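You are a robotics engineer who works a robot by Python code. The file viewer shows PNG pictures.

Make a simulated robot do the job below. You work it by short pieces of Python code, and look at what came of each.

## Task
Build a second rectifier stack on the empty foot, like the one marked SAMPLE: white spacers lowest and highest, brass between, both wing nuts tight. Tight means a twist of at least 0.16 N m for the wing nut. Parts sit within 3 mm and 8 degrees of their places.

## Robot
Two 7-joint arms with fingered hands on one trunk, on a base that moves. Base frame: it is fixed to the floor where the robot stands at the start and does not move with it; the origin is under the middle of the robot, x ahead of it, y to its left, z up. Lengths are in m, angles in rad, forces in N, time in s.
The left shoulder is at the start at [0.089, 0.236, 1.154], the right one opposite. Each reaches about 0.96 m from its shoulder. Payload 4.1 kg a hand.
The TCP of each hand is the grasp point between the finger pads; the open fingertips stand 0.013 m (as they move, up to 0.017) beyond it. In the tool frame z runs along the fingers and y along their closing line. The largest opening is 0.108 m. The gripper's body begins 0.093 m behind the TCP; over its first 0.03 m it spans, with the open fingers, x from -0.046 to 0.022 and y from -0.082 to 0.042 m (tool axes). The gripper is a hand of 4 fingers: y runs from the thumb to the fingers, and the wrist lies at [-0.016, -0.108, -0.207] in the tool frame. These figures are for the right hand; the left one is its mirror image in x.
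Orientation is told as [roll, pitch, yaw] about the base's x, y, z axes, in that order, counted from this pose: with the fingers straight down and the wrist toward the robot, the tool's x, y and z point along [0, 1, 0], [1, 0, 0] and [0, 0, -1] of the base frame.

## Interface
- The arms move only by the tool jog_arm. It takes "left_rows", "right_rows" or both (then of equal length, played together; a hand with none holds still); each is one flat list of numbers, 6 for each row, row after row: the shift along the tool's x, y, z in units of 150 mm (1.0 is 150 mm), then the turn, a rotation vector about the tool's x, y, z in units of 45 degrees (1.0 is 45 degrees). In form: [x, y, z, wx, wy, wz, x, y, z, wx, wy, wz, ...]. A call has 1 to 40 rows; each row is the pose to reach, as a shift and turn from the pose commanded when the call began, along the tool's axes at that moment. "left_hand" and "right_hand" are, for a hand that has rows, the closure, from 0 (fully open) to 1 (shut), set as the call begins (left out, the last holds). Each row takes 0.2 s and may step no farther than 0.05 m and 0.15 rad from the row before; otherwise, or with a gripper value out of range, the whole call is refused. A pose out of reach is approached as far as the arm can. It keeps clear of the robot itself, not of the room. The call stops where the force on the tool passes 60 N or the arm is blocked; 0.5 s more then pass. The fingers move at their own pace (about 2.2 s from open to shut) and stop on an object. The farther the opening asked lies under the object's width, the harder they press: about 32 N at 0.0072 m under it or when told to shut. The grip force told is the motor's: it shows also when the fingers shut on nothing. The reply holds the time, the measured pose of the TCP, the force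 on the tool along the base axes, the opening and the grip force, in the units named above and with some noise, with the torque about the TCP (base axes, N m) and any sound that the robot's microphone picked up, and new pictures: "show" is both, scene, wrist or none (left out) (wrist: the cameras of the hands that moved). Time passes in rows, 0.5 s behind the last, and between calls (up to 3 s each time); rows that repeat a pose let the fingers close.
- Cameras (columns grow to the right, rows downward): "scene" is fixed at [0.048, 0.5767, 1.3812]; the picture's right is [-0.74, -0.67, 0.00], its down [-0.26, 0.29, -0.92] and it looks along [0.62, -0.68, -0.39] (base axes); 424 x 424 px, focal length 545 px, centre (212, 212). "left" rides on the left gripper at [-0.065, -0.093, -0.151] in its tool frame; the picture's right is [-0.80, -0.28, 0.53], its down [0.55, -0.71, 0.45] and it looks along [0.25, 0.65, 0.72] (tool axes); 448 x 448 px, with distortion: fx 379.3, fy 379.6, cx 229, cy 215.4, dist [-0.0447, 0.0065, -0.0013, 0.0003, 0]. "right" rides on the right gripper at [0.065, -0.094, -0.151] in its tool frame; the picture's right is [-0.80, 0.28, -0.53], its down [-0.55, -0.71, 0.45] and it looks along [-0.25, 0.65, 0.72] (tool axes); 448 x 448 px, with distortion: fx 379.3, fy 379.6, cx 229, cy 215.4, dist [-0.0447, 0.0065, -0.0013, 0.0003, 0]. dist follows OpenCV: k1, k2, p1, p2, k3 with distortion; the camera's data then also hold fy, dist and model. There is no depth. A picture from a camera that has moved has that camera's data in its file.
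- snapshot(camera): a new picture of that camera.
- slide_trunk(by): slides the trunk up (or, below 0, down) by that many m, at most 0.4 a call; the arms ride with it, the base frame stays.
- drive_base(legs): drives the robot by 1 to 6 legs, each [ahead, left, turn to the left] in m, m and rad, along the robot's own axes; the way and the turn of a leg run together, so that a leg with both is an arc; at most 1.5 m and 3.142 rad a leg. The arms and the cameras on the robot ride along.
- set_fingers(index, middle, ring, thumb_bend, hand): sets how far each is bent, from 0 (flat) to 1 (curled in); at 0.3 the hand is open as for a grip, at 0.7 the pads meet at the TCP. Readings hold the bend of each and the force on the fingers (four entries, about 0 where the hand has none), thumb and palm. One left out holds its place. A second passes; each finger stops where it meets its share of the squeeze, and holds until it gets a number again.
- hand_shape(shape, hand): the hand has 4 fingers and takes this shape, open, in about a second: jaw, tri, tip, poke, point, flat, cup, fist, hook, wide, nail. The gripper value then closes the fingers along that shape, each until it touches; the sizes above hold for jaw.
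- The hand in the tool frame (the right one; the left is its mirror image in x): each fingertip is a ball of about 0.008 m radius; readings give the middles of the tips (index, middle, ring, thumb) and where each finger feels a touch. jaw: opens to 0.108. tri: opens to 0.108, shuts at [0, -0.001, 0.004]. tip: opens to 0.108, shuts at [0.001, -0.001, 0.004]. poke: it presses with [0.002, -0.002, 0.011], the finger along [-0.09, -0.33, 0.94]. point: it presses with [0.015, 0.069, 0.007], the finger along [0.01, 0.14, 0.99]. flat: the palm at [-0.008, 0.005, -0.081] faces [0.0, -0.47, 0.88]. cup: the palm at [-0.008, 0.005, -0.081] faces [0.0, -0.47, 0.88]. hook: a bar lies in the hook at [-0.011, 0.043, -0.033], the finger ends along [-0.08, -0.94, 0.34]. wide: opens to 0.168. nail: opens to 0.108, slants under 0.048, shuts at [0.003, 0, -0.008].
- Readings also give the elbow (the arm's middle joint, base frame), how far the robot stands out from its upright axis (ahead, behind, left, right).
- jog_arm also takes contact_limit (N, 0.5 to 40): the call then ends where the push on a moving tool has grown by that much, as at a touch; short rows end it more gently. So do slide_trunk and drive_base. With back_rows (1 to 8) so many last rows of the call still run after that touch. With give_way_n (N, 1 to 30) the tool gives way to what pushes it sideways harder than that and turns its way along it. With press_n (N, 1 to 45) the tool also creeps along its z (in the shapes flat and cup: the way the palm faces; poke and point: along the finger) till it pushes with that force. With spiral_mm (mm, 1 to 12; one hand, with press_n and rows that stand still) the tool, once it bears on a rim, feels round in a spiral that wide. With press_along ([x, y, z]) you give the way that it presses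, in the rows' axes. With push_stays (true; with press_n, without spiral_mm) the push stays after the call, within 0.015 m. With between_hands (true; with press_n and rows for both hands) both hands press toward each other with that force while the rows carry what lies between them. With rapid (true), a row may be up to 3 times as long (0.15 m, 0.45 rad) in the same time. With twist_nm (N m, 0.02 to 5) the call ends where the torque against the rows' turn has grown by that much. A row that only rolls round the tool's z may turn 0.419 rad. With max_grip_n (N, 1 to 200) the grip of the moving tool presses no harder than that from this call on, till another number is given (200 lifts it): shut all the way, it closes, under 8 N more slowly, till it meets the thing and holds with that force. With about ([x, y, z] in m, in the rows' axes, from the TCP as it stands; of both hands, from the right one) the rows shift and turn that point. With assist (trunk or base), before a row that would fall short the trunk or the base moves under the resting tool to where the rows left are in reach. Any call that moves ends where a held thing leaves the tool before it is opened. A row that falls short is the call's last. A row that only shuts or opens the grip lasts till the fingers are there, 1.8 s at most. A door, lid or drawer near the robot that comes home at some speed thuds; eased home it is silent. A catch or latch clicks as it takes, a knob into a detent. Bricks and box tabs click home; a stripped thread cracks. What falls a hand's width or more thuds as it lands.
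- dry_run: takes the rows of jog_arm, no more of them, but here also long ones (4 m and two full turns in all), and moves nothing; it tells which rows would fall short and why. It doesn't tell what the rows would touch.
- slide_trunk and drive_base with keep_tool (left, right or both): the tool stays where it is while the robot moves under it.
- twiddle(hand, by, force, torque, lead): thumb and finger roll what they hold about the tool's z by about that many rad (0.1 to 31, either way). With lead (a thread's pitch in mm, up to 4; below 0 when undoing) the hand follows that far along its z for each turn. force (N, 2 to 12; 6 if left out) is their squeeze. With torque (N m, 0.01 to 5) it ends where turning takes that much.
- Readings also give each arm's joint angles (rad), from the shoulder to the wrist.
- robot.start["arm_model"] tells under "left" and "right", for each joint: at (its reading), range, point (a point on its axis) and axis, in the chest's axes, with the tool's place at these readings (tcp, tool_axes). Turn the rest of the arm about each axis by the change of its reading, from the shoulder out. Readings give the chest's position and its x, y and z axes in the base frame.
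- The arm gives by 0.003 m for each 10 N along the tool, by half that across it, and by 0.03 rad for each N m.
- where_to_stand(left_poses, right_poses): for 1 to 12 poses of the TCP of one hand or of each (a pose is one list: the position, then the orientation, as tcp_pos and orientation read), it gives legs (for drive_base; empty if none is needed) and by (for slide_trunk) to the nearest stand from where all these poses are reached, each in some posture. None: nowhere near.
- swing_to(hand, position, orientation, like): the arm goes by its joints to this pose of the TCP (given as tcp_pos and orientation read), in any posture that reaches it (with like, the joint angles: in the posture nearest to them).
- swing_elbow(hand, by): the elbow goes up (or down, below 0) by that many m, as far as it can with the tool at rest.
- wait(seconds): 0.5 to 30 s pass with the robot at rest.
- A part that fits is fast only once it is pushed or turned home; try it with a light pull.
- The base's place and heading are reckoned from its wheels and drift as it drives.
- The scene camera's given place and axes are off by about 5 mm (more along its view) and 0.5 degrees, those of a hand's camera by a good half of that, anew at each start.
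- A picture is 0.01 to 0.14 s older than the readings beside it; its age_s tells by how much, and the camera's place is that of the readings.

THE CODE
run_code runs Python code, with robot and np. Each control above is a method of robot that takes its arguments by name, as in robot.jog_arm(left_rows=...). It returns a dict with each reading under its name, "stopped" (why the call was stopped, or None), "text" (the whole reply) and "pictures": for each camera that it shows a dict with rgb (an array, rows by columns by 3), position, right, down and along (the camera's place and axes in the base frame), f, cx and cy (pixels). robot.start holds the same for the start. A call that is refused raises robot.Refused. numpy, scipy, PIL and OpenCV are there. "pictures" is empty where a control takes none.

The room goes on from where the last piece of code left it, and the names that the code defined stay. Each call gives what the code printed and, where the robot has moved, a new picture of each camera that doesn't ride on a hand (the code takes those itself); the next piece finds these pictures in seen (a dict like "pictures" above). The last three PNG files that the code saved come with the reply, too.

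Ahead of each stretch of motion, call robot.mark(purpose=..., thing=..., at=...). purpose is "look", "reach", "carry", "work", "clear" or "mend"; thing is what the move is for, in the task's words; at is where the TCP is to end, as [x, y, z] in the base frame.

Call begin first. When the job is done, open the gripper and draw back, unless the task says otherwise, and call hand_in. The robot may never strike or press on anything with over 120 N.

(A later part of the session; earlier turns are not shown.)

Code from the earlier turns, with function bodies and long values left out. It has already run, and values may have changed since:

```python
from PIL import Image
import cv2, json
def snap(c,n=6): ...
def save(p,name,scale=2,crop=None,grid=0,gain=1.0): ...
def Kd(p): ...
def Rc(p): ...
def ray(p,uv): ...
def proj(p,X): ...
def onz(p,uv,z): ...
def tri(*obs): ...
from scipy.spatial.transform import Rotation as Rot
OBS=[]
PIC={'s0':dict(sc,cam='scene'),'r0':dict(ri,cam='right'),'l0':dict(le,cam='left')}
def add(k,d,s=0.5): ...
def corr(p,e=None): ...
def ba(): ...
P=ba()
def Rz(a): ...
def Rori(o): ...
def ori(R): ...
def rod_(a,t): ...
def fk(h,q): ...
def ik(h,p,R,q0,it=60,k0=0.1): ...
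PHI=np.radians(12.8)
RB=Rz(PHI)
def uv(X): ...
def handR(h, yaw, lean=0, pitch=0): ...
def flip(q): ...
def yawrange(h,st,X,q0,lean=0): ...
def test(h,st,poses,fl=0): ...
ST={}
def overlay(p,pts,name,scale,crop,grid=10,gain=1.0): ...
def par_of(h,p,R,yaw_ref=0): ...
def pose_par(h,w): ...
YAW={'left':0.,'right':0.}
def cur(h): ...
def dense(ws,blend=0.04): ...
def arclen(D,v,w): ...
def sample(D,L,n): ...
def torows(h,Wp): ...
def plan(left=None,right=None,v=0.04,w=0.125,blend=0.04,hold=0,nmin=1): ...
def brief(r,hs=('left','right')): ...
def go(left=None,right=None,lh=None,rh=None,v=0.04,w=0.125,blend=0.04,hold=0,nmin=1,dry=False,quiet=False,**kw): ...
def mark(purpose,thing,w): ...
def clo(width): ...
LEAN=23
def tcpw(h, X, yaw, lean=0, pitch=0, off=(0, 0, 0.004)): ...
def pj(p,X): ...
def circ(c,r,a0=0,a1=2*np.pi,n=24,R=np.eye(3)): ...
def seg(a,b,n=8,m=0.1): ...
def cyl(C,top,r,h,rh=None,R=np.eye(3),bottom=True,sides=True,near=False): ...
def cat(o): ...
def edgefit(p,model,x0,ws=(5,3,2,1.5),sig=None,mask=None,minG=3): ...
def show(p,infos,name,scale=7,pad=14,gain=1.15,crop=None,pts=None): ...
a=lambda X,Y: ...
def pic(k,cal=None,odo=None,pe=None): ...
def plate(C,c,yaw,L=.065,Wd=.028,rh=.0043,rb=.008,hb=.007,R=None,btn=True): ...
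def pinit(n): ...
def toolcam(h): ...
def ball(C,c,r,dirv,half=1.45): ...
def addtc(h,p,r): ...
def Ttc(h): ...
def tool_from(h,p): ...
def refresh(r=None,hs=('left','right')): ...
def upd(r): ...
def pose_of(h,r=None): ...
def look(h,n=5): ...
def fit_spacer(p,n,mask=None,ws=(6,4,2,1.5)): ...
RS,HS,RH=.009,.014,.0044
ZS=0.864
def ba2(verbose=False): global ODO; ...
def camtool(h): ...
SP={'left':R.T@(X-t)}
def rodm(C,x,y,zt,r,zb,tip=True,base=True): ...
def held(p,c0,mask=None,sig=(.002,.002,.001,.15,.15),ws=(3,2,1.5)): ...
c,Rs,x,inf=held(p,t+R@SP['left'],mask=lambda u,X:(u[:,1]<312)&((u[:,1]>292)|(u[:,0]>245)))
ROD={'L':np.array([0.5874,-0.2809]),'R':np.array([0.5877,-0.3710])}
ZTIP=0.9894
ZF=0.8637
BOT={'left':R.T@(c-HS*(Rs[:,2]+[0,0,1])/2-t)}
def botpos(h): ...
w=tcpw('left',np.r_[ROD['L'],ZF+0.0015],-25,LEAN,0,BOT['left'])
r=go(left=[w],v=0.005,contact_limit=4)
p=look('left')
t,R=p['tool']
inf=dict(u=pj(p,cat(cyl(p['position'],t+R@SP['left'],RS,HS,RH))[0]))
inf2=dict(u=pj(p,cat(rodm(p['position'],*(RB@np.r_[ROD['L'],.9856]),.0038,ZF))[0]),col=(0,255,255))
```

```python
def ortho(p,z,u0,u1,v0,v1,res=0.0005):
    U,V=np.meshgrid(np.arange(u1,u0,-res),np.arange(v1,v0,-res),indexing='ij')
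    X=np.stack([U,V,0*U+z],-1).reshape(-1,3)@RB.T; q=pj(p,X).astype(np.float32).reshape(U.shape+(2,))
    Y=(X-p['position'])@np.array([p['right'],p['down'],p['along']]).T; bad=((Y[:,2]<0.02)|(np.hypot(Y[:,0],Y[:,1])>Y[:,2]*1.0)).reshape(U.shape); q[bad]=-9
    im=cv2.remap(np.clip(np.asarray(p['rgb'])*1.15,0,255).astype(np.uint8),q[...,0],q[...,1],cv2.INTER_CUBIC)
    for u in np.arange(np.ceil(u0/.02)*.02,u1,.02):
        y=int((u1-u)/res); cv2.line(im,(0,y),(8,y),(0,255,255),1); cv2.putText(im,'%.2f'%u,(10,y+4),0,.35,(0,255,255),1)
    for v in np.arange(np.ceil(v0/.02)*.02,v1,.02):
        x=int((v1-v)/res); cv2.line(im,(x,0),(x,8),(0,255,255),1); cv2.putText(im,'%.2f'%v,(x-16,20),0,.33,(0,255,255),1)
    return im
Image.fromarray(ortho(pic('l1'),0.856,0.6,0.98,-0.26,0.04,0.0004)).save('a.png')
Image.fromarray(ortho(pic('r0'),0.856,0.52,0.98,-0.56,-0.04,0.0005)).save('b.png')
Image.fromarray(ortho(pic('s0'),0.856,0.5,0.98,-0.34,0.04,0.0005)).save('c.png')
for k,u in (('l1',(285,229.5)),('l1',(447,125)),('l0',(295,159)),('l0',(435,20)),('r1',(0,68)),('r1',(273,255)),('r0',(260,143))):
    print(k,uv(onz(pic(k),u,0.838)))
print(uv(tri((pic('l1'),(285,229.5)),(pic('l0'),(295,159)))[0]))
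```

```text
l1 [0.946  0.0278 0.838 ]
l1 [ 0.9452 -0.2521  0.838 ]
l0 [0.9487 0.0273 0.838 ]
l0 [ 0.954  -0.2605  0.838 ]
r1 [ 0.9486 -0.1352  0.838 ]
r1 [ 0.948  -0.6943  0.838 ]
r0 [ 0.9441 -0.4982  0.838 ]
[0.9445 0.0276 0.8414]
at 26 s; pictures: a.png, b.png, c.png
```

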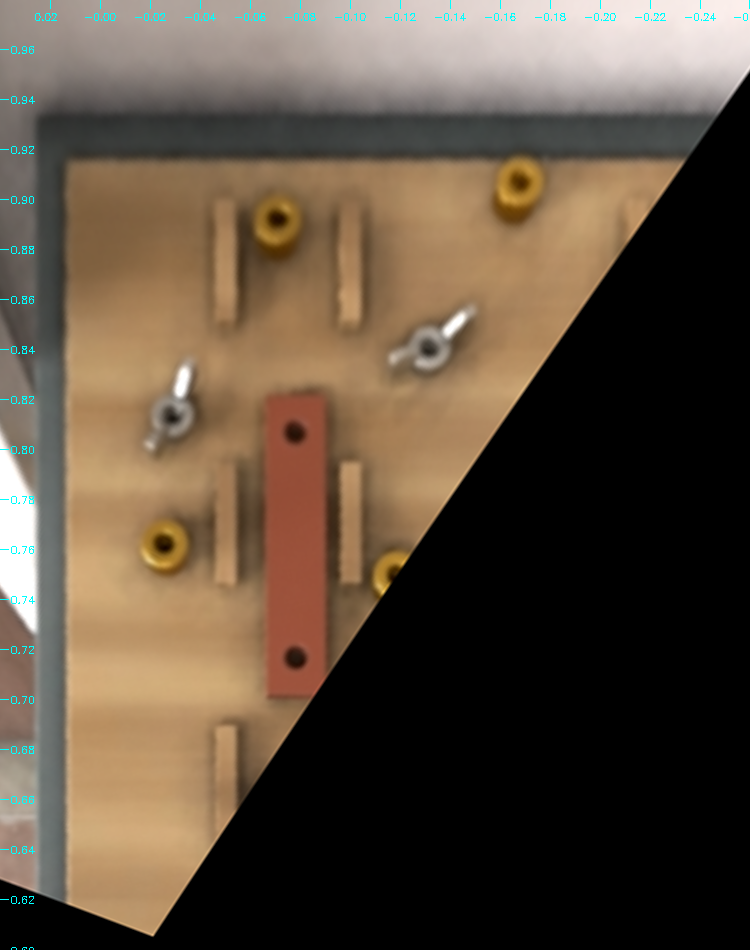

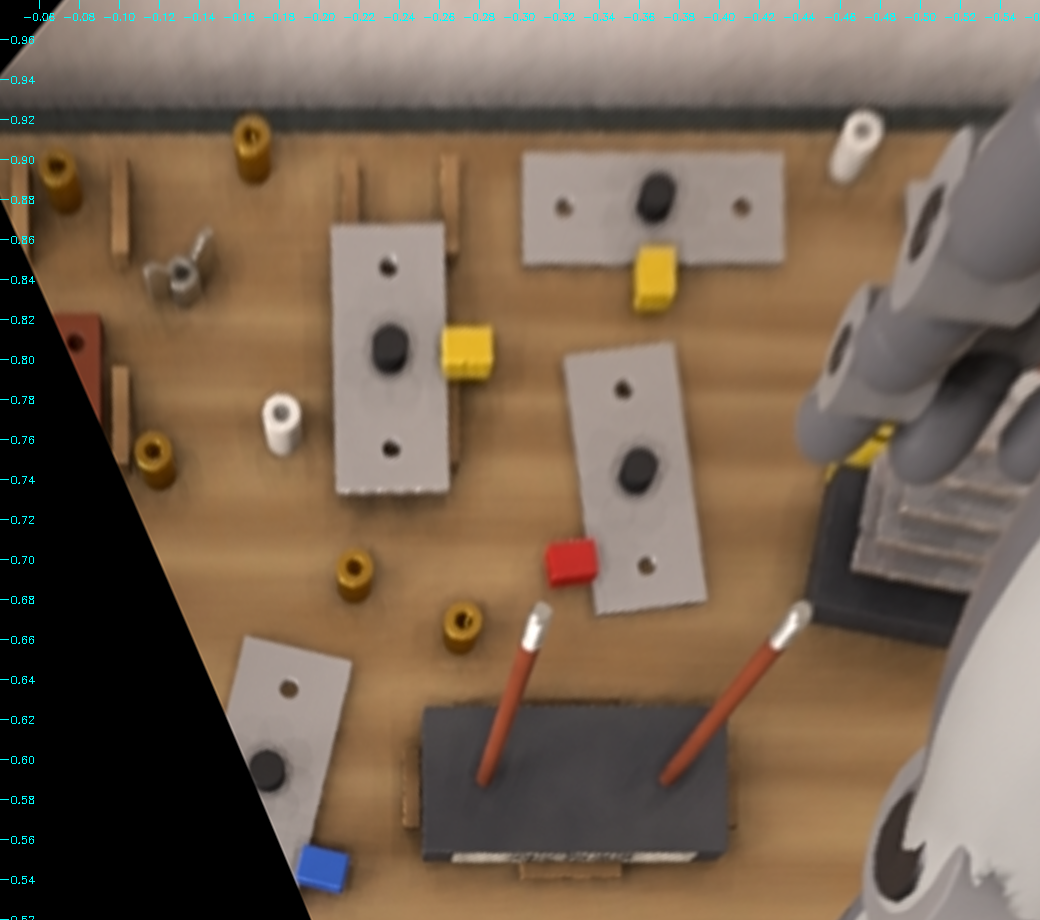

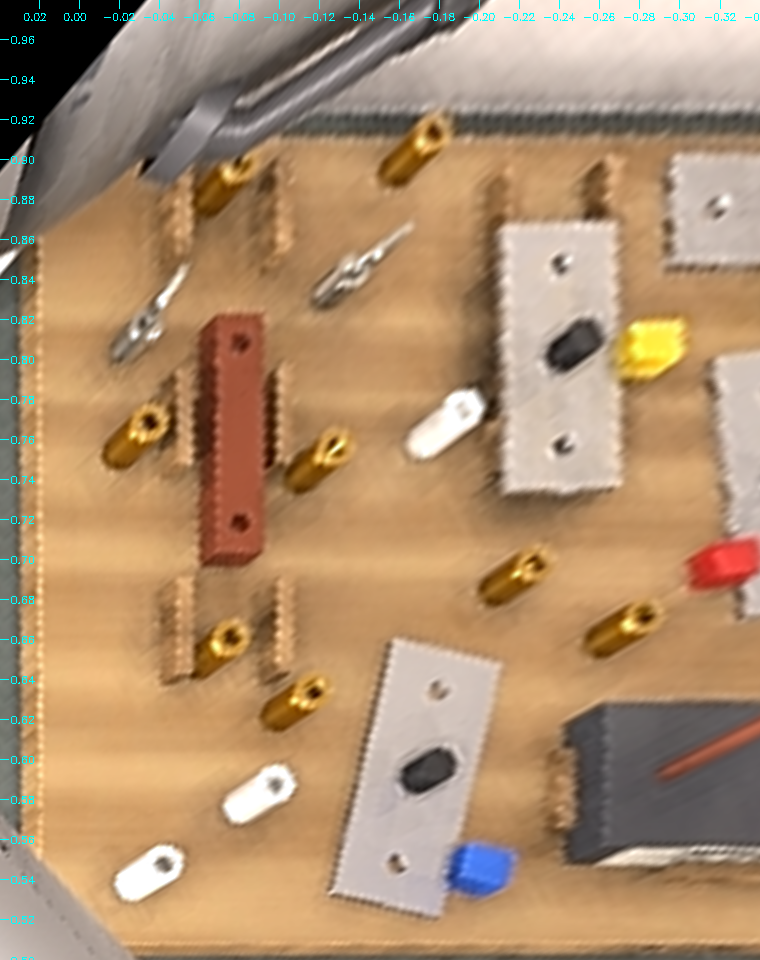

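```python
OFF={'left':np.array([-0.0003,-0.002,0.0035]),'right':np.array([0.0003,-0.002,0.003])}
ZG=0.8615; OPEN=0.026
def tl(h,w,d): 
    w=np.array(w,float); w[:3]+=RB.T@handR(h,*w[3:6])@np.array(d,float); return w
def dz(w,z): w=np.array(w,float); w[2]+=z; return w
def atz(w,z): w=np.array(w,float); w[2]=z; return w
def graspw(h,n,yaw): return tcpw(h,np.r_[uv(P[n])[:2],ZG],yaw,LEAN,0,OFF[h])
def hoverw(h,n,yaw): return tl(h,graspw(h,n,yaw),[0,-0.014,-0.036])
w0=cur('left'); hl=hoverw('left','B4',20); hr=hoverw('right','Wh2',-70)
pl=[tl('left',w0,[0,0,-0.06]),np.r_[0.68,-0.10,0.97,5,LEAN,0],hl]; pr=[dz(hr,0.07),hr]
go(left=pl,right=pr,dry=True)
mark('clear','white spacer',hl)
r=go(left=[dz(w0,-0.001)],lh=clo(OPEN),hold=1)
r=go(left=pl,right=pr,rh=clo(OPEN),hold=1)
print(hr,r['right_elbow'])
p=look('right'); X,inf=fit_spacer(p,'Wh2'); print(uv(X))
show(p,[inf],'a.png',2.4,crop=(0,0,448,448))
save(snap('scene',4),'b.png',4,(90,100,330,330))
```

```text
12 rows every row is in reach
left fingertips at the last pose, as now bent (base frame): [[0.738, 0.154, 0.894], [0.708, 0.178, 0.953], [0.695, 0.193, 0.953], [0.713, 0.141, 0.895]]
right fingertips at the last pose, as now bent (base frame): [[0.982, -0.27, 0.894], [0.941, -0.262, 0.941], [0.923, -0.27, 0.942], [0.953, -0.228, 0.894]]
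t 27.7 stopped None
  left [  0.5921  -0.2809   0.8815 -25.0856  23.1546   0.2414] F [-0.1, -0.6, -0.4] T [0.01, 0.02, -0.03] w 0.0247 g 0.0 q [0.548, 0.599, -0.871, 2.225, 0.581, -1.244, 1.018]
t 30.8 stopped None
  left [ 0.742  -0.0153  0.8991 20.3491 22.9031 -0.0896] F [0.6, 0.2, 0.4] T [-0.01, 0.0, 0.01] w 0.0244 g 0.0 q [0.438, 0.803, -0.501, 1.997, 0.492, -1.272, 1.306]
  right [  0.8876  -0.4587   0.8967 -70.1472  22.8982  -0.0131] F [0.5, 0.2, 0.1] T [-0.02, 0.02, 0.0] w 0.0252 g 0.0 q [1.67, 0.52, -2.033, 1.042, -1.859, 1.077, -0.703]
[  0.8863  -0.4599   0.8973 -70.      23.       0.    ] [0.6592, -0.4296, 1.2786]
Wh2 moved [ 0.5289 -3.2081] med 0.15 68 / 68
[ 0.9048 -0.4691  0.864 ]
at 31 s; pictures: scene, a.png, b.png
```

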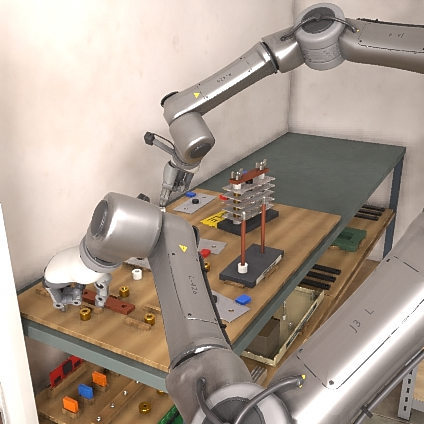

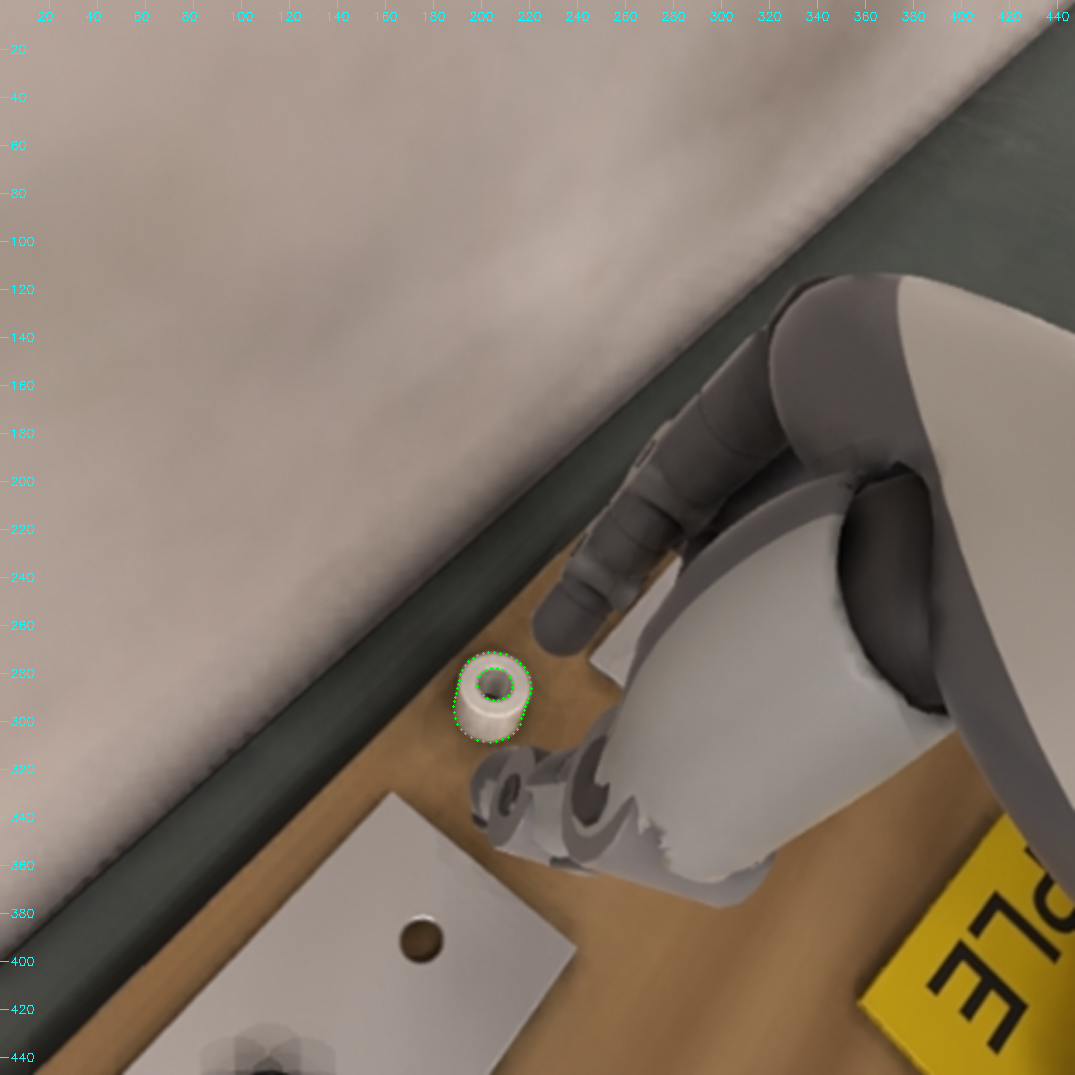

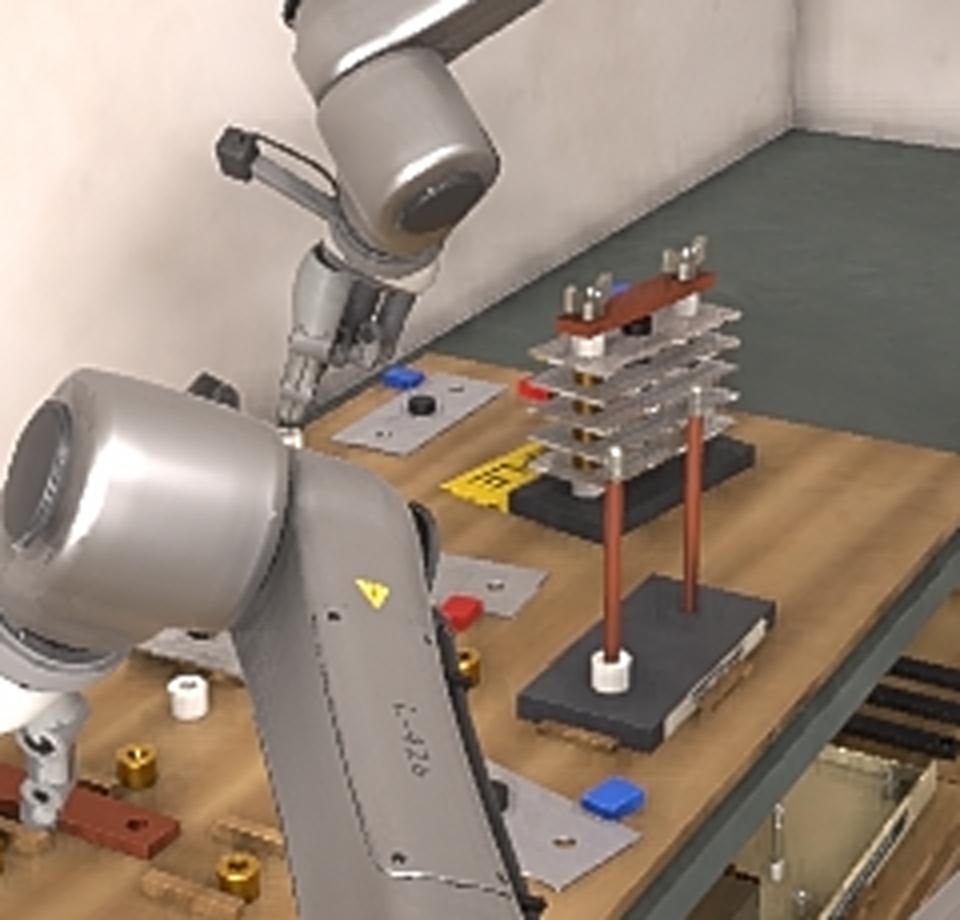

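```python
ZP=0.8522
def fit_hole(p,X,r=.0043,ws=(4,2,1.5)):
    x,inf=edgefit(p,lambda x:[circ(np.r_[x[:2],X[2]],x[2],n=28)],np.r_[X[:2],r],ws=ws,sig=np.array([.01,.01,.0003])); return np.r_[x[:2],X[2]],inf
add(p['key'],dict(Wh2=pj(p,X)[0]),0.3)
Xh,inf=fit_hole(p,P['Y2b'],ws=(7,4,2,1.5)); print((Xh-P['Y2b'])*1000,pj(p,Xh))
add(p['key'],dict(Y2b=pj(p,Xh)[0],Y2c4=(162.6,329.3),Y2c3=(239.7,395)),0.5)
pW=p
pl_=look('left'); X,inf=fit_spacer(pl_,'B4'); add(pl_['key'],dict(B4=pj(pl_,X)[0]),0.3); infos=[inf]
for n in('barN','barF'):
    Xh,inf=fit_hole(pl_,P[n]); print(n,(Xh-P[n])*1000,pj(pl_,Xh),inf['med']); infos.append(inf)
show(pl_,infos,'a.png',2.4,crop=(0,0,448,448))
ba2(True)
q=pic(pW['key']); print(uv(P['Wh2']),uv(onz(q,[o[2] for o in OBS if o[0]==pW['key'] and o[1]=='Wh2'][0],ZS)))
for n in ['rodLt','rodLb','rodRt','rodRb']: print(n,uv(P[n]))
```

```text
[-0.2453 -2.8028  0.    ] [[175.1915 391.5883]]
B4 moved [ 1.4697 -0.0656] med 0.44 67 / 68
barN [ 1.0088 -0.2939  0.    ] [[364.8502 370.987 ]] 0.11108952328729257
barF [ 1.2147 -0.2266  0.    ] [[343.4512 229.7321]] 0.10699963595558906
rms 0.40648463483145275 odo [-0.0006  0.001  -0.0005]
scene [-0.0004  0.0015  0.0025 -0.0047  0.0118 -0.006 ] +- [0.0022 0.0017 0.0018 0.0016 0.0021 0.0018]
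left [ 0.0003 -0.001  -0.0002 -0.0019  0.0035  0.0005] +- [0.0007 0.0006 0.0007 0.0015 0.0017 0.0012]
right [-0.002   0.0005 -0.0045  0.0028  0.001  -0.0006] +- [0.0007 0.0007 0.0006 0.0014 0.0016 0.0012]
s0 [-0.  0.  0. -0.  0. -0.]
r0 [-0.      0.0001 -0.      0.0002  0.0001  0.0001]
l0 [-0.0001 -0.0001  0.     -0.0001  0.0002  0.0001]
r1 [-0.0002 -0.0005  0.0001 -0.0011  0.0007 -0.0021]
l1 [ 0.0004 -0.     -0.0001 -0.0003 -0.002  -0.0009]
r3 [ 0.0001 -0.0001  0.     -0.0002 -0.0003  0.    ]
l3 [ 0.     -0.0001 -0.     -0.0001 -0.     -0.0001]
l10 [-0.  0. -0.  0.  0. -0.]
l12 [-0.      0.0001  0.      0.0001  0.      0.    ]
r16 [-0.0002  0.0001 -0.      0.0001  0.0002 -0.0001]
l17 [ 0.      0.0001 -0.      0.0001 -0.0001  0.    ]
plate z 0.852380424022607 spacer z 0.8638590603831505
[ 0.9058 -0.468   0.8639] [ 0.9057 -0.468   0.864 ]
rodLt [ 0.5874 -0.2799  0.9867]
rodLb [ 0.5882 -0.2806  0.8633]
rodRt [ 0.588  -0.371   0.9848]
rodRb [ 0.5881 -0.371   0.8628]
at 31 s; pictures: a.png
```

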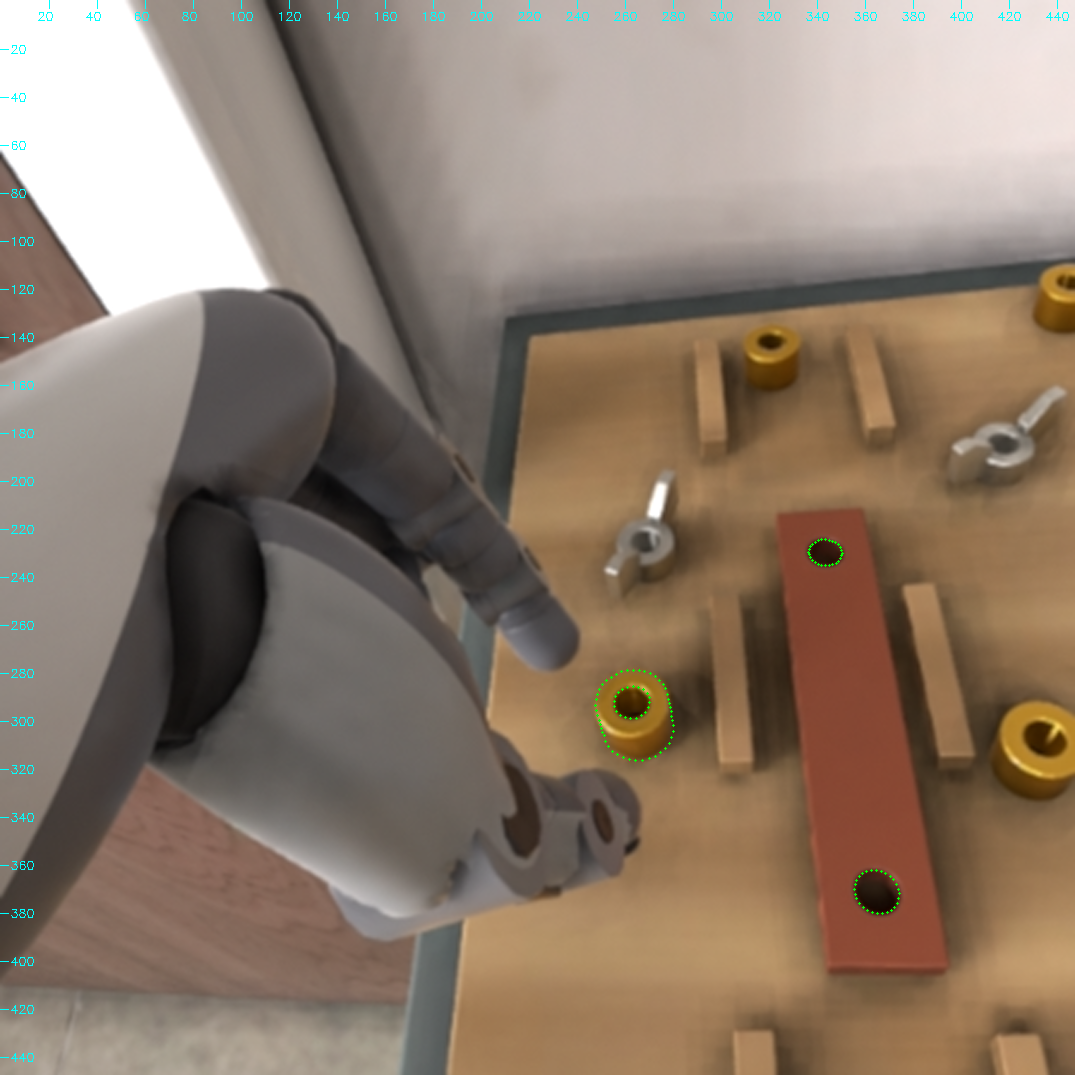

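```python
def descend(h,n,yaw,thing):
    w=graspw(h,n,yaw); mark('reach',thing,w)
    r=go(**{h:[tl(h,w,[0,0,-0.017]),w]},v=0.013,blend=0.008,hold=1)
    t,R=pose_of(h); e=uv(t+R@OFF[h])-np.r_[uv(P[n])[:2],ZG]; print('pinch err mm',e*1000,r[h+'_finger forces'],r.get(h+'_touch')); return r,e
def pinch(h,n,e,g=8):
    F=ST[h+'_force'][2]; w=cur(h); w[:2]-=e[:2]
    w[2]+= (F-1.0)*0.0003 if F>2 else -min(max(e[2],0),0.0015)
    r=go(**{h:[w],h[0]+'h':1.0},nmin=1,hold=2,max_grip_n=g)
    print(r[h+'_finger forces'],r.get(h+'_touch'))
    p=look(h); t,R=p['tool']
    X,inf=fit_spacer(p,n,mask=lambda u,X:u[:,1]<305,ws=(5,3,2,1.5)); SP[h]=R.T@(X-t); print('in tool',SP[h]); return p,inf
r,e=descend('right','Wh2',-70,'white spacer')
p=look('right'); X,inf=fit_spacer(p,'Wh2'); show(p,[inf],'a.png',6,45)
```

```text
t 32.4 stopped None
  right [  0.9055  -0.4702   0.8654 -70.1835  22.8544  -0.0057] F [0.8, -0.7, -0.1] T [0.01, 0.01, 0.01] w 0.0252 g 0.2 q [1.593, 0.48, -2.026, 0.908, -1.862, 1.026, -0.764]
pinch err mm [0.4468 0.1847 1.2692] [0.0, 0.1, 0.1, 0.1, 0.1, 0.1] None
Wh2 moved [ 0.3996 -0.6109] med 0.18 63 / 68
at 32 s; pictures: scene, a.png
```

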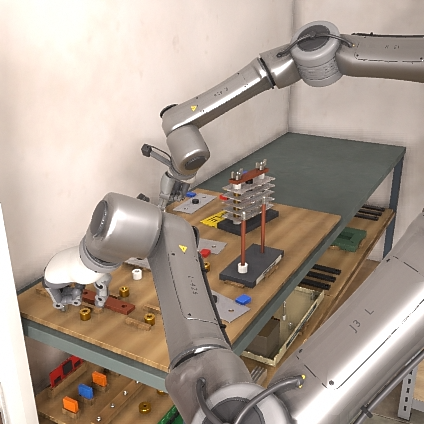

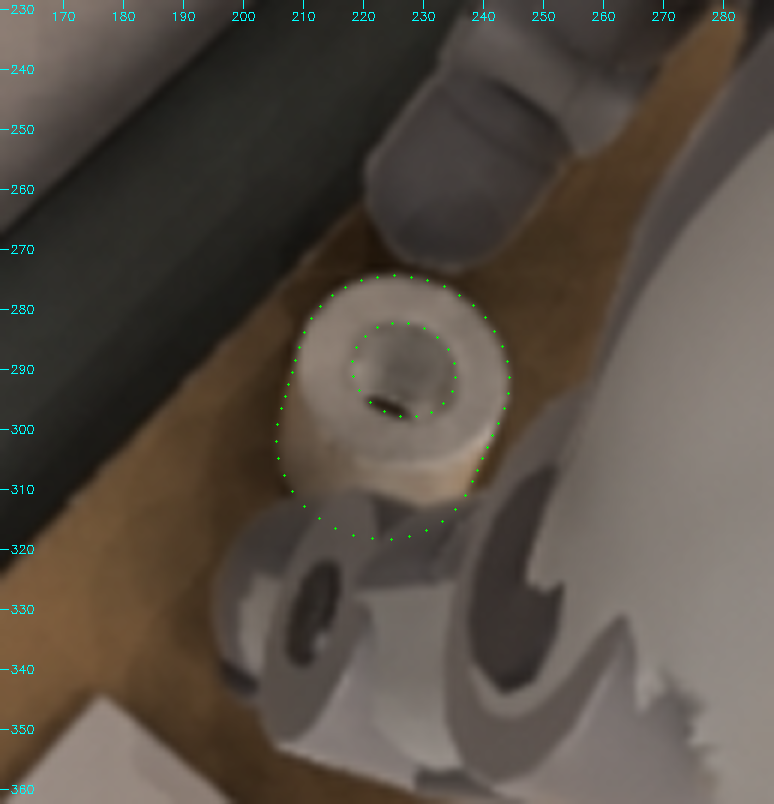

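```python
P['Wh2']=X; t,R=pose_of('right'); e=uv(t+R@OFF['right'])-np.r_[uv(X)[:2],ZG]; e[2]+=0.0003
p,inf=pinch('right','Wh2',e); show(p,[inf],'a.png',8,35,1.4)
```

```text
t 33.5 stopped None
  right [  0.9063  -0.4709   0.8627 -70.1251  22.9212   0.0958] F [0.0, 0.7, -0.5] T [0.0, 0.0, 0.0] w 0.0144 g 8.0 q [1.59, 0.48, -2.028, 0.904, -1.866, 1.023, -0.764]
[4.6, 0.1, 0.1, 0.1, 4.6, 0.1] [[-0.001, 0.0082, 0.0035], None, None, [0.0008, -0.0095, 0.0025]]
Wh2 moved [0.6651 0.9188] med 0.17 48 / 68
in tool [ 0.0019 -0.0026 -0.0006]
at 33 s; pictures: scene, a.png
```

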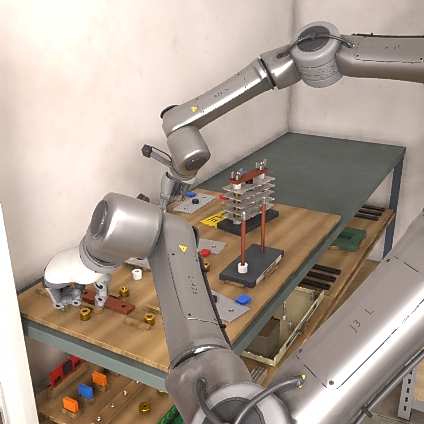

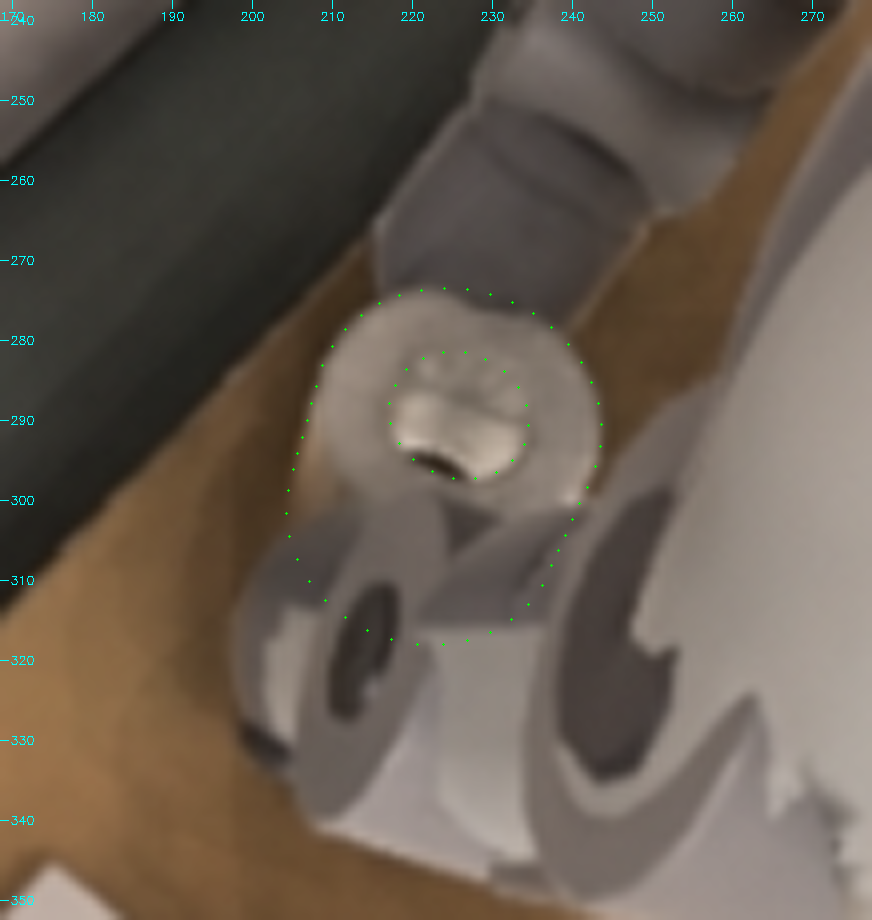

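```python
YR={'left':-25,'right':5}; RN={'left':'L','right':'R'}
def besidew(h):
    s=1 if h=='left' else -1
    w=tcpw(h,np.r_[ROD[RN[h]],ZTIP+0.014+0.008],YR[h],LEAN,0,SP[h]); d=RB.T@handR(h,YR[h])@np.array([s*0.024,-0.008,0]); w[:3]+=d; return w
w0=cur('right'); w=besidew('right')
mark('carry','white spacer',w)
r=go(right=[w0+[-0.005,0.005,0.09,0,0,0],np.r_[0.80,-0.40,1.035,-45,LEAN,0],w],v=0.038,hold=1); print(w)
print(r['right_finger forces'],r.get('right_touch'))
p=look('right'); t,R=p['tool']; infos=[]
for n in 'LR':
    x,inf=edgefit(p,lambda x:rodm(p['position'],*x,ZF if n=='R' else ZF+.014,base=n=='R'),np.r_[(RB@np.r_[ROD[n],0])[:2],.9856,.0038],ws=(4,2,1.5),sig=np.array([.005,.005,.003,.0003])); infos.append(inf); print(n,uv(x[:3]),x[3],inf['med'])
c,Rs,x,inf=held(p,t+R@SP['right'],mask=lambda u,X:(u[:,1]<300)&((u[:,1]>279)|(u[:,0]<223)))
print(x[:3]*1000,np.degrees(x[3:]),inf['med'],R.T@(c-t)); show(p,[inf],'b.png',14,12,1.3)
show(p,infos+[inf],'a.png',3,crop=(0,130,320,448))
```

```text
t 38.1 stopped None
  right [ 0.5832 -0.3983  1.009   5.3208 23.296   0.3912] F [0.0, -0.9, -0.7] T [-0.01, -0.02, 0.0] w 0.0134 g 7.7 q [2.011, 1.148, -2.082, 2.288, -2.358, 0.592, -1.049]
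[ 0.5845 -0.3969  1.0101  5.     23.      0.    ]
[6.9, 0.1, 0.0, 0.1, 6.9, 0.0] [[-0.0004, 0.0083, 0.0035], None, None, [0.0007, -0.0086, 0.0029]]
L [ 0.5878 -0.2804  0.9855] 0.0032344884526067 0.17861746670660975
R [ 0.5874 -0.37    0.9848] 0.0038070110579291484 0.15097449467434185
[ 4.4798  1.9977 -6.1444] [-0.7872 -0.4184] 0.18240782227073013 [-0.0001  0.0023  0.0053]
at 38 s; pictures: scene, b.png, a.png
```

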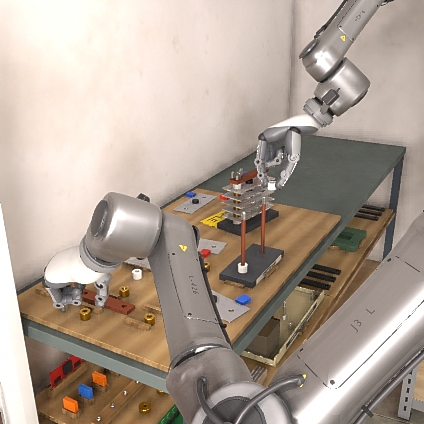

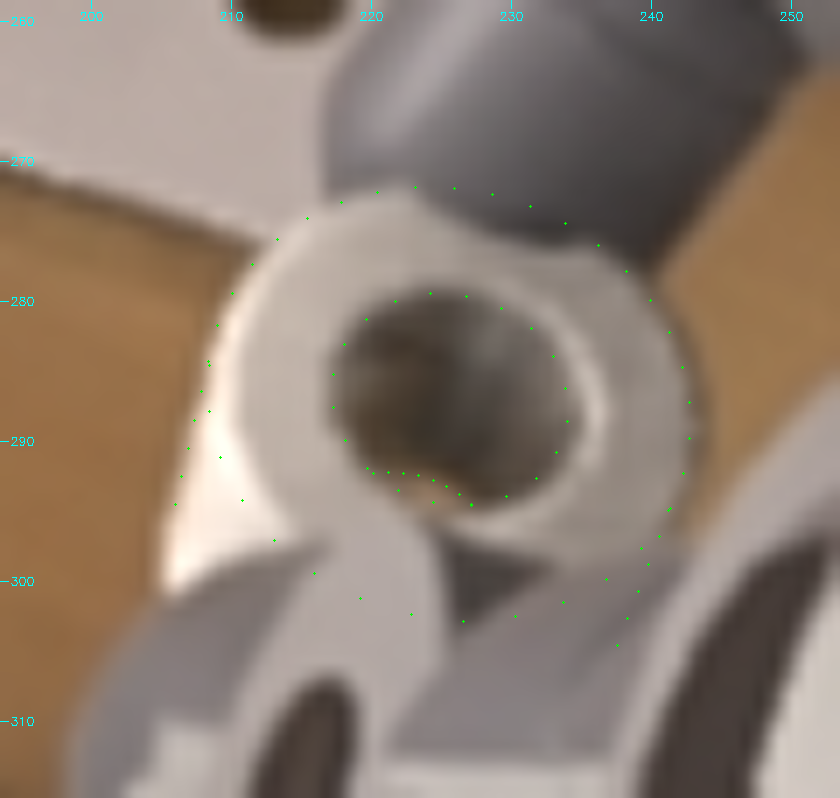

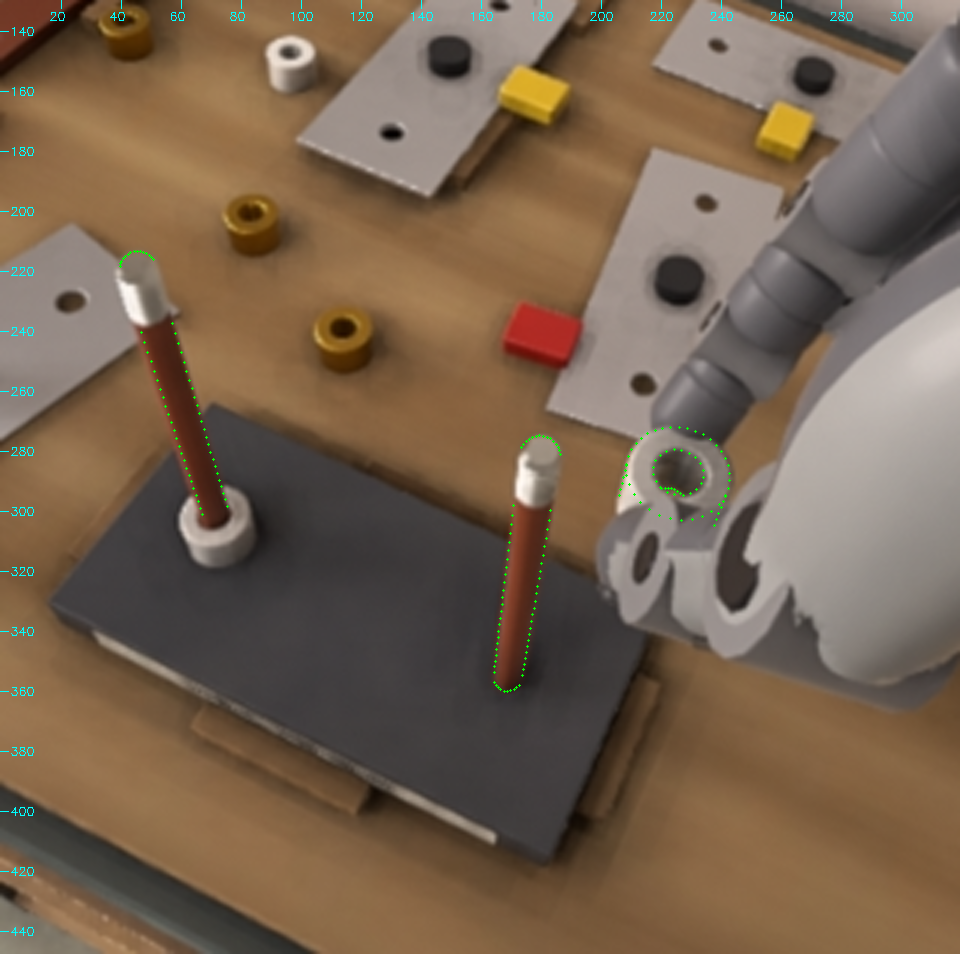

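```python
def onplane(p,uv_,y):
    t,R=p['tool']; o,v=ray(p,uv_); o=R.T@(o-t); v=R.T@v; return o+v*(y-o[1])/v[1]
RODS={'left':{'L':ROD['L'].copy()},'right':{'R':np.array([0.5874,-0.3702])}}
ROD['R']=RODS['right']['R']
SP['right']=onplane(p,pj(p,c)[0],-0.001); print(SP['right'])
BOT['right']=SP['right']-HS*(R.T@np.array([0,0,1.]))
def overw(h,z): return tcpw(h,np.r_[ROD[RN[h]],z],YR[h],LEAN,0,BOT[h])
w=overw('right',ZTIP+0.003)
mark('carry','white spacer',overw('right',ZF+.002))
r=go(right=[w+[0,-0.004,0.003,0,0,0],w],v=0.014,hold=1)
print('err',(botpos('right')-np.r_[ROD['R'],ZTIP])*1000)
s=look('scene',8) if False else corr(dict(snap('scene',8),cam='scene')); PIC['sx']=dict(snap('scene',8),cam='scene'); s=pic('sx')
t,R=pose_of('right'); top=t+R@SP['right']
inf=dict(u=pj(s,cat(cyl(s['position'],top,RS,HS,RH))[0])); inf2=dict(u=pj(s,cat(rodm(s['position'],*(RB@np.r_[ROD['R'],.9856]),.0038,ZF))[0]),col=(0,255,255))
show(s,[inf,inf2],'a.png',20,crop=(244,172,284,222),gain=1.0)
```

```text
[ 0.0021 -0.001   0.0001]
t 39.6 stopped None
  right [ 0.5882 -0.3723  1.0062  4.9944 22.8012 -0.1175] F [-0.3, -0.4, 0.5] T [0.0, 0.04, -0.02] w 0.0134 g 7.7 q [1.991, 1.063, -2.033, 2.26, -2.346, 0.639, -1.005]
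err [-0.5084 -0.3531  3.5711]
at 40 s; pictures: scene, a.png
```

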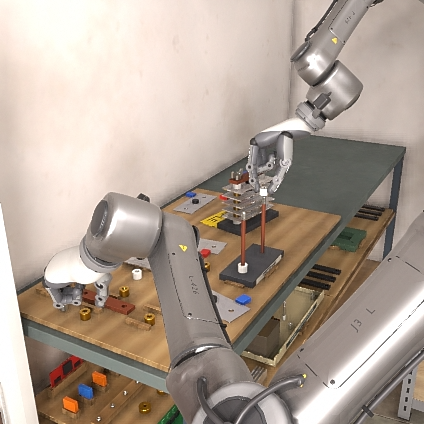

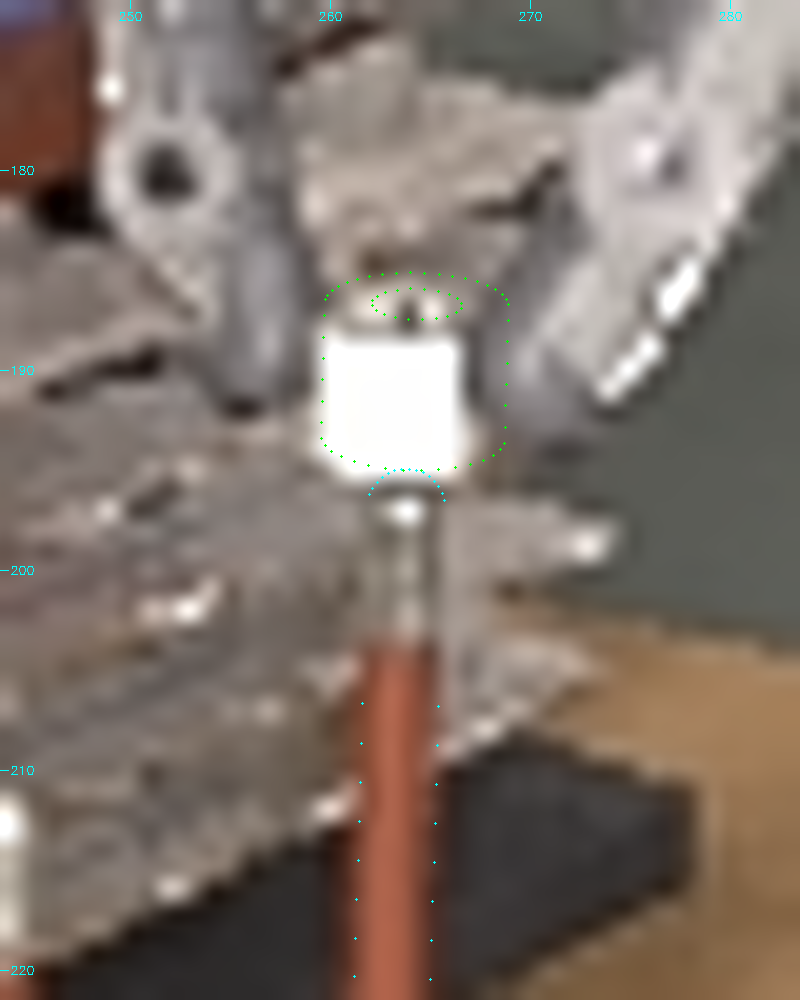

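```python
def thread(h,zseat):
    w=overw(h,ZTIP-0.017)
    r=go(**{h:[overw(h,ZTIP+0.0005),w]},v=0.004,blend=0.001,contact_limit=4,quiet=True)
    e=botpos(h)-np.r_[ROD[RN[h]],ZTIP]; print('threaded',r['stopped'],'err',e*1000,r[h+'_force'],r[h+'_finger forces'],r.get(h+'_touch'))
    if r['stopped'] or e[2]>-0.012: return False
    if zseat<ZTIP-0.02:
        r=go(**{h:[overw(h,zseat+0.0012)]},v=0.014,quiet=True)
        e=botpos(h)-np.r_[ROD[RN[h]],zseat]; print('down',r['stopped'],'err',e*1000,r[h+'_force'],r[h+'_finger forces'],r.get(h+'_touch'))
    return True
ok=thread('right',ZF)
p=look('right'); t,R=p['tool']
def rodinf(p,n,zb=None): return dict(u=pj(p,cat(rodm(p['position'],*(RB@np.r_[ROD[n],.9856]),.0038,zb or ZF))[0]),col=(0,255,255))
inf=dict(u=pj(p,cat(cyl(p['position'],t+R@SP['right'],RS,HS,RH))[0]))
show(p,[inf,rodinf(p,'R'),rodinf(p,'L')],'a.png',2.4,crop=(0,0,448,448)); print(cur('right'))
```

```text
threaded None err [  1.6073   0.9239 -17.617 ] [0.1, -0.7, 1.6] [6.3, 0.0, 0.0, 0.0, 7.3, 0.1] [[-0.0004, 0.008, 0.0041], None, None, [0.001, -0.0083, 0.0034]]
down None err [-0.7389  0.7783  0.1331] [-0.1, 0.0, 0.1] [7.0, 0.0, 0.0, 0.0, 6.9, 0.0] [[0.0006, 0.0075, 0.0038], None, None, [0.0016, -0.0082, 0.0023]]
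[ 0.5879 -0.3713  0.8771  5.134  23.1342  0.163 ]
at 44 s; pictures: scene, a.png
```

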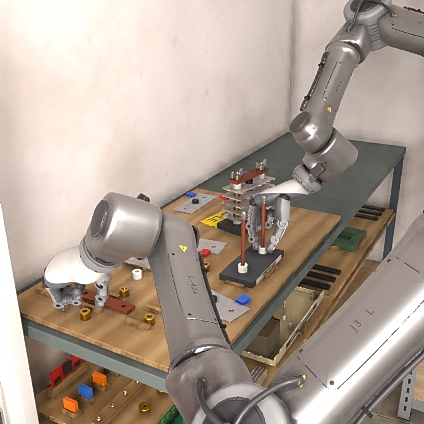

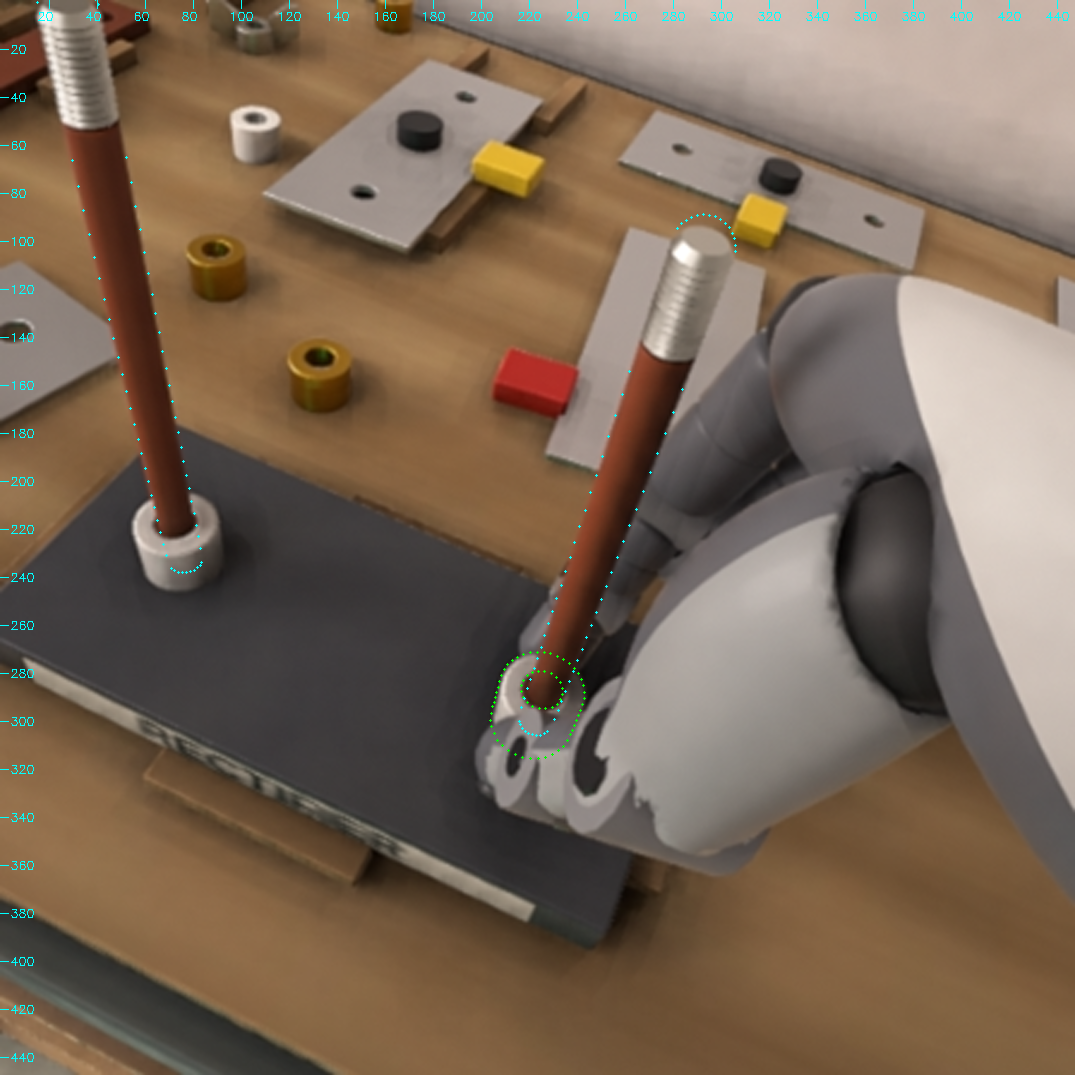

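```python
REF={h:pose_of(h) for h in('left','right')}
def refw(h): return par_of(h,*REF[h],YAW[h])
def torows(h,Wp):
    p0,Rr=REF[h]; rows=[]; prev=np.zeros(3)
    for w in Wp:
        p,R=pose_par(h,w); rv=Rot.from_matrix(Rr.T@R).as_rotvec(); a=np.linalg.norm(rv)
        if a>1e-6:
            alt=rv*(a-2*np.pi)/a
            if np.linalg.norm(alt-prev)<np.linalg.norm(rv-prev): rv=alt
        prev=rv; rows+=list(Rr.T@(p-p0)/0.15)+list(rv/(np.pi/4))
    return [float(x) for x in rows]
def plan(left=None,right=None,v=0.04,w=0.125,blend=0.04,hold=0,nmin=1):
    D={h:dense([refw(h)]+list(ws),blend) for h,ws in (('left',left),('right',right)) if ws is not None}
    L={h:arclen(D[h],v,w) for h in D}
    n=max(nmin,max(int(np.ceil(L[h][-1]+min(2.6,L[h][-1]))) for h in D))
    out={}
    for h in D:
        Wp=sample(D[h],L[h],n); Wp=np.vstack([Wp]+[Wp[-1:]]*hold); out[h]=Wp
    return out
def go(left=None,right=None,lh=None,rh=None,v=0.04,w=0.125,blend=0.04,hold=0,nmin=1,dry=False,quiet=False,K=None,**kw):
    pl=plan(left,right,v,w,blend,hold,nmin); a={h+'_rows':torows(h,pl[h]) for h in pl}
    if dry:
        r=robot.dry_run(**a); print(len(list(pl.values())[0]),'rows',r['text'].split('\n')[0]); return r
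    if lh is not None: a['left_hand']=float(lh)
    if rh is not None: a['right_hand']=float(rh)
    w0={h:refw(h) for h in pl}
    r=upd(robot.jog_arm(**a,**kw))
    for h in pl:
        tg=pl[h][-1]; YAW[h]=tg[3] if not r['stopped'] else (tg[3]+w0[h][3])/2; m=cur(h); YAW[h]=m[3]
        k=K if K is not None else (0.6 if np.linalg.norm(tg[:3]-w0[h][:3])>0.15 else 0.35)
        if K is None and np.linalg.norm(r[h+'_force'])>2.5: k=0.0
        if r['stopped'] or 'press_n' in kw or np.linalg.norm(m[:3]-tg[:3])>0.008: k=1.0
        REF[h]=pose_par(h,tg+k*(m-tg))
    if not quiet: brief(r,list(pl))
    return r
def drypath(h,ws,v=0.1,w=0.4):
    D=dense([refw(h)]+list(ws),0.02); L=arclen(D,v,w); n=min(40,int(L[-1])+3); Wp=sample(D,L,n)
    r=robot.dry_run(**{h+'_rows':torows(h,Wp)}); print(n,r['text'].split('\n'+h+' fingertips')[0][:500])
for a_ in ['Y1','Y2','R','Bl1','Bl2']:
    P[a_]=(P[a_+'a']+P[a_+'b'])/2; print(a_,uv(P[a_]),np.degrees(pinit(a_)[1]-PHI))
FC=(ROD['L']+ROD['R'])/2
w0=refw('right'); up1=tl('right',w0,[0,0,-0.07]); up2=np.r_[0.62,-0.46,1.04,10,10,0]
b2=uv(P['Bl2'])
for py,fy in((25,-155),(0,-180)):
    drypath('right',[up1,up2,[b2[0]-.05,b2[1],1.04,py,0,0],[b2[0],b2[1],.855,py,0,0],[b2[0],b2[1],1.04,py,0,0],[.72,-.42,1.05,(py+fy)/2,0,0],[*FC,1.02,fy,0,0],[*FC,.89,fy,0,0]])
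y1=uv(P['Y1'])
for py in(70,91,110): drypath('right',[up1,up2,[.7,-.3,1.04,py/2,0,0],[y1[0],y1[1],.95,py,0,0],[y1[0],y1[1],.862,py,0,0]])
```

```text
Y1 [ 0.798  -0.2348  0.8607] -89.11076762496103
Y2 [ 0.8815 -0.3686  0.8525] -0.43955918931455856
R [ 0.7452 -0.3589  0.8524] -82.71684213259361
Bl1 [ 0.5949 -0.173   0.8524] -103.79928551299122
Bl2 [ 0.8667 -0.5619  0.8524] 0.1321570727671997
19 right hand would fall short: row 5, 6, 7, 8, 9 (row 5: joint 7 at its end (1 is at the shoulder); short by 0.006 m and 0.017 rad; another posture of the arm reaches the last pose; with assist the robot looks for a place from which the rows are in reach)
19 every row is in reach
8 right hand would fall short: row 6, 7, 8 (row 6: joint 7 at its end (1 is at the shoulder); short by 0.088 m and 0.349 rad; another posture of the arm reaches the last pose; with assist the robot looks for a place from which the rows are in reach)
9 right hand would fall short: row 6, 7, 8, 9 (row 6: joint 7 at its end (1 is at the shoulder); short by 0.07 m and 0.367 rad; another posture of the arm reaches the last pose; with assist the robot looks for a place from which the rows are in reach)
10 right hand would fall short: row 6, 7, 8, 9, 10 (row 6: joint 7 at its end (1 is at the shoulder); short by 0.055 m and 0.349 rad; another posture of the arm reaches the last pose; with assist the robot looks for a place from which the rows are in reach)
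at 44 s; pictures: scene
```

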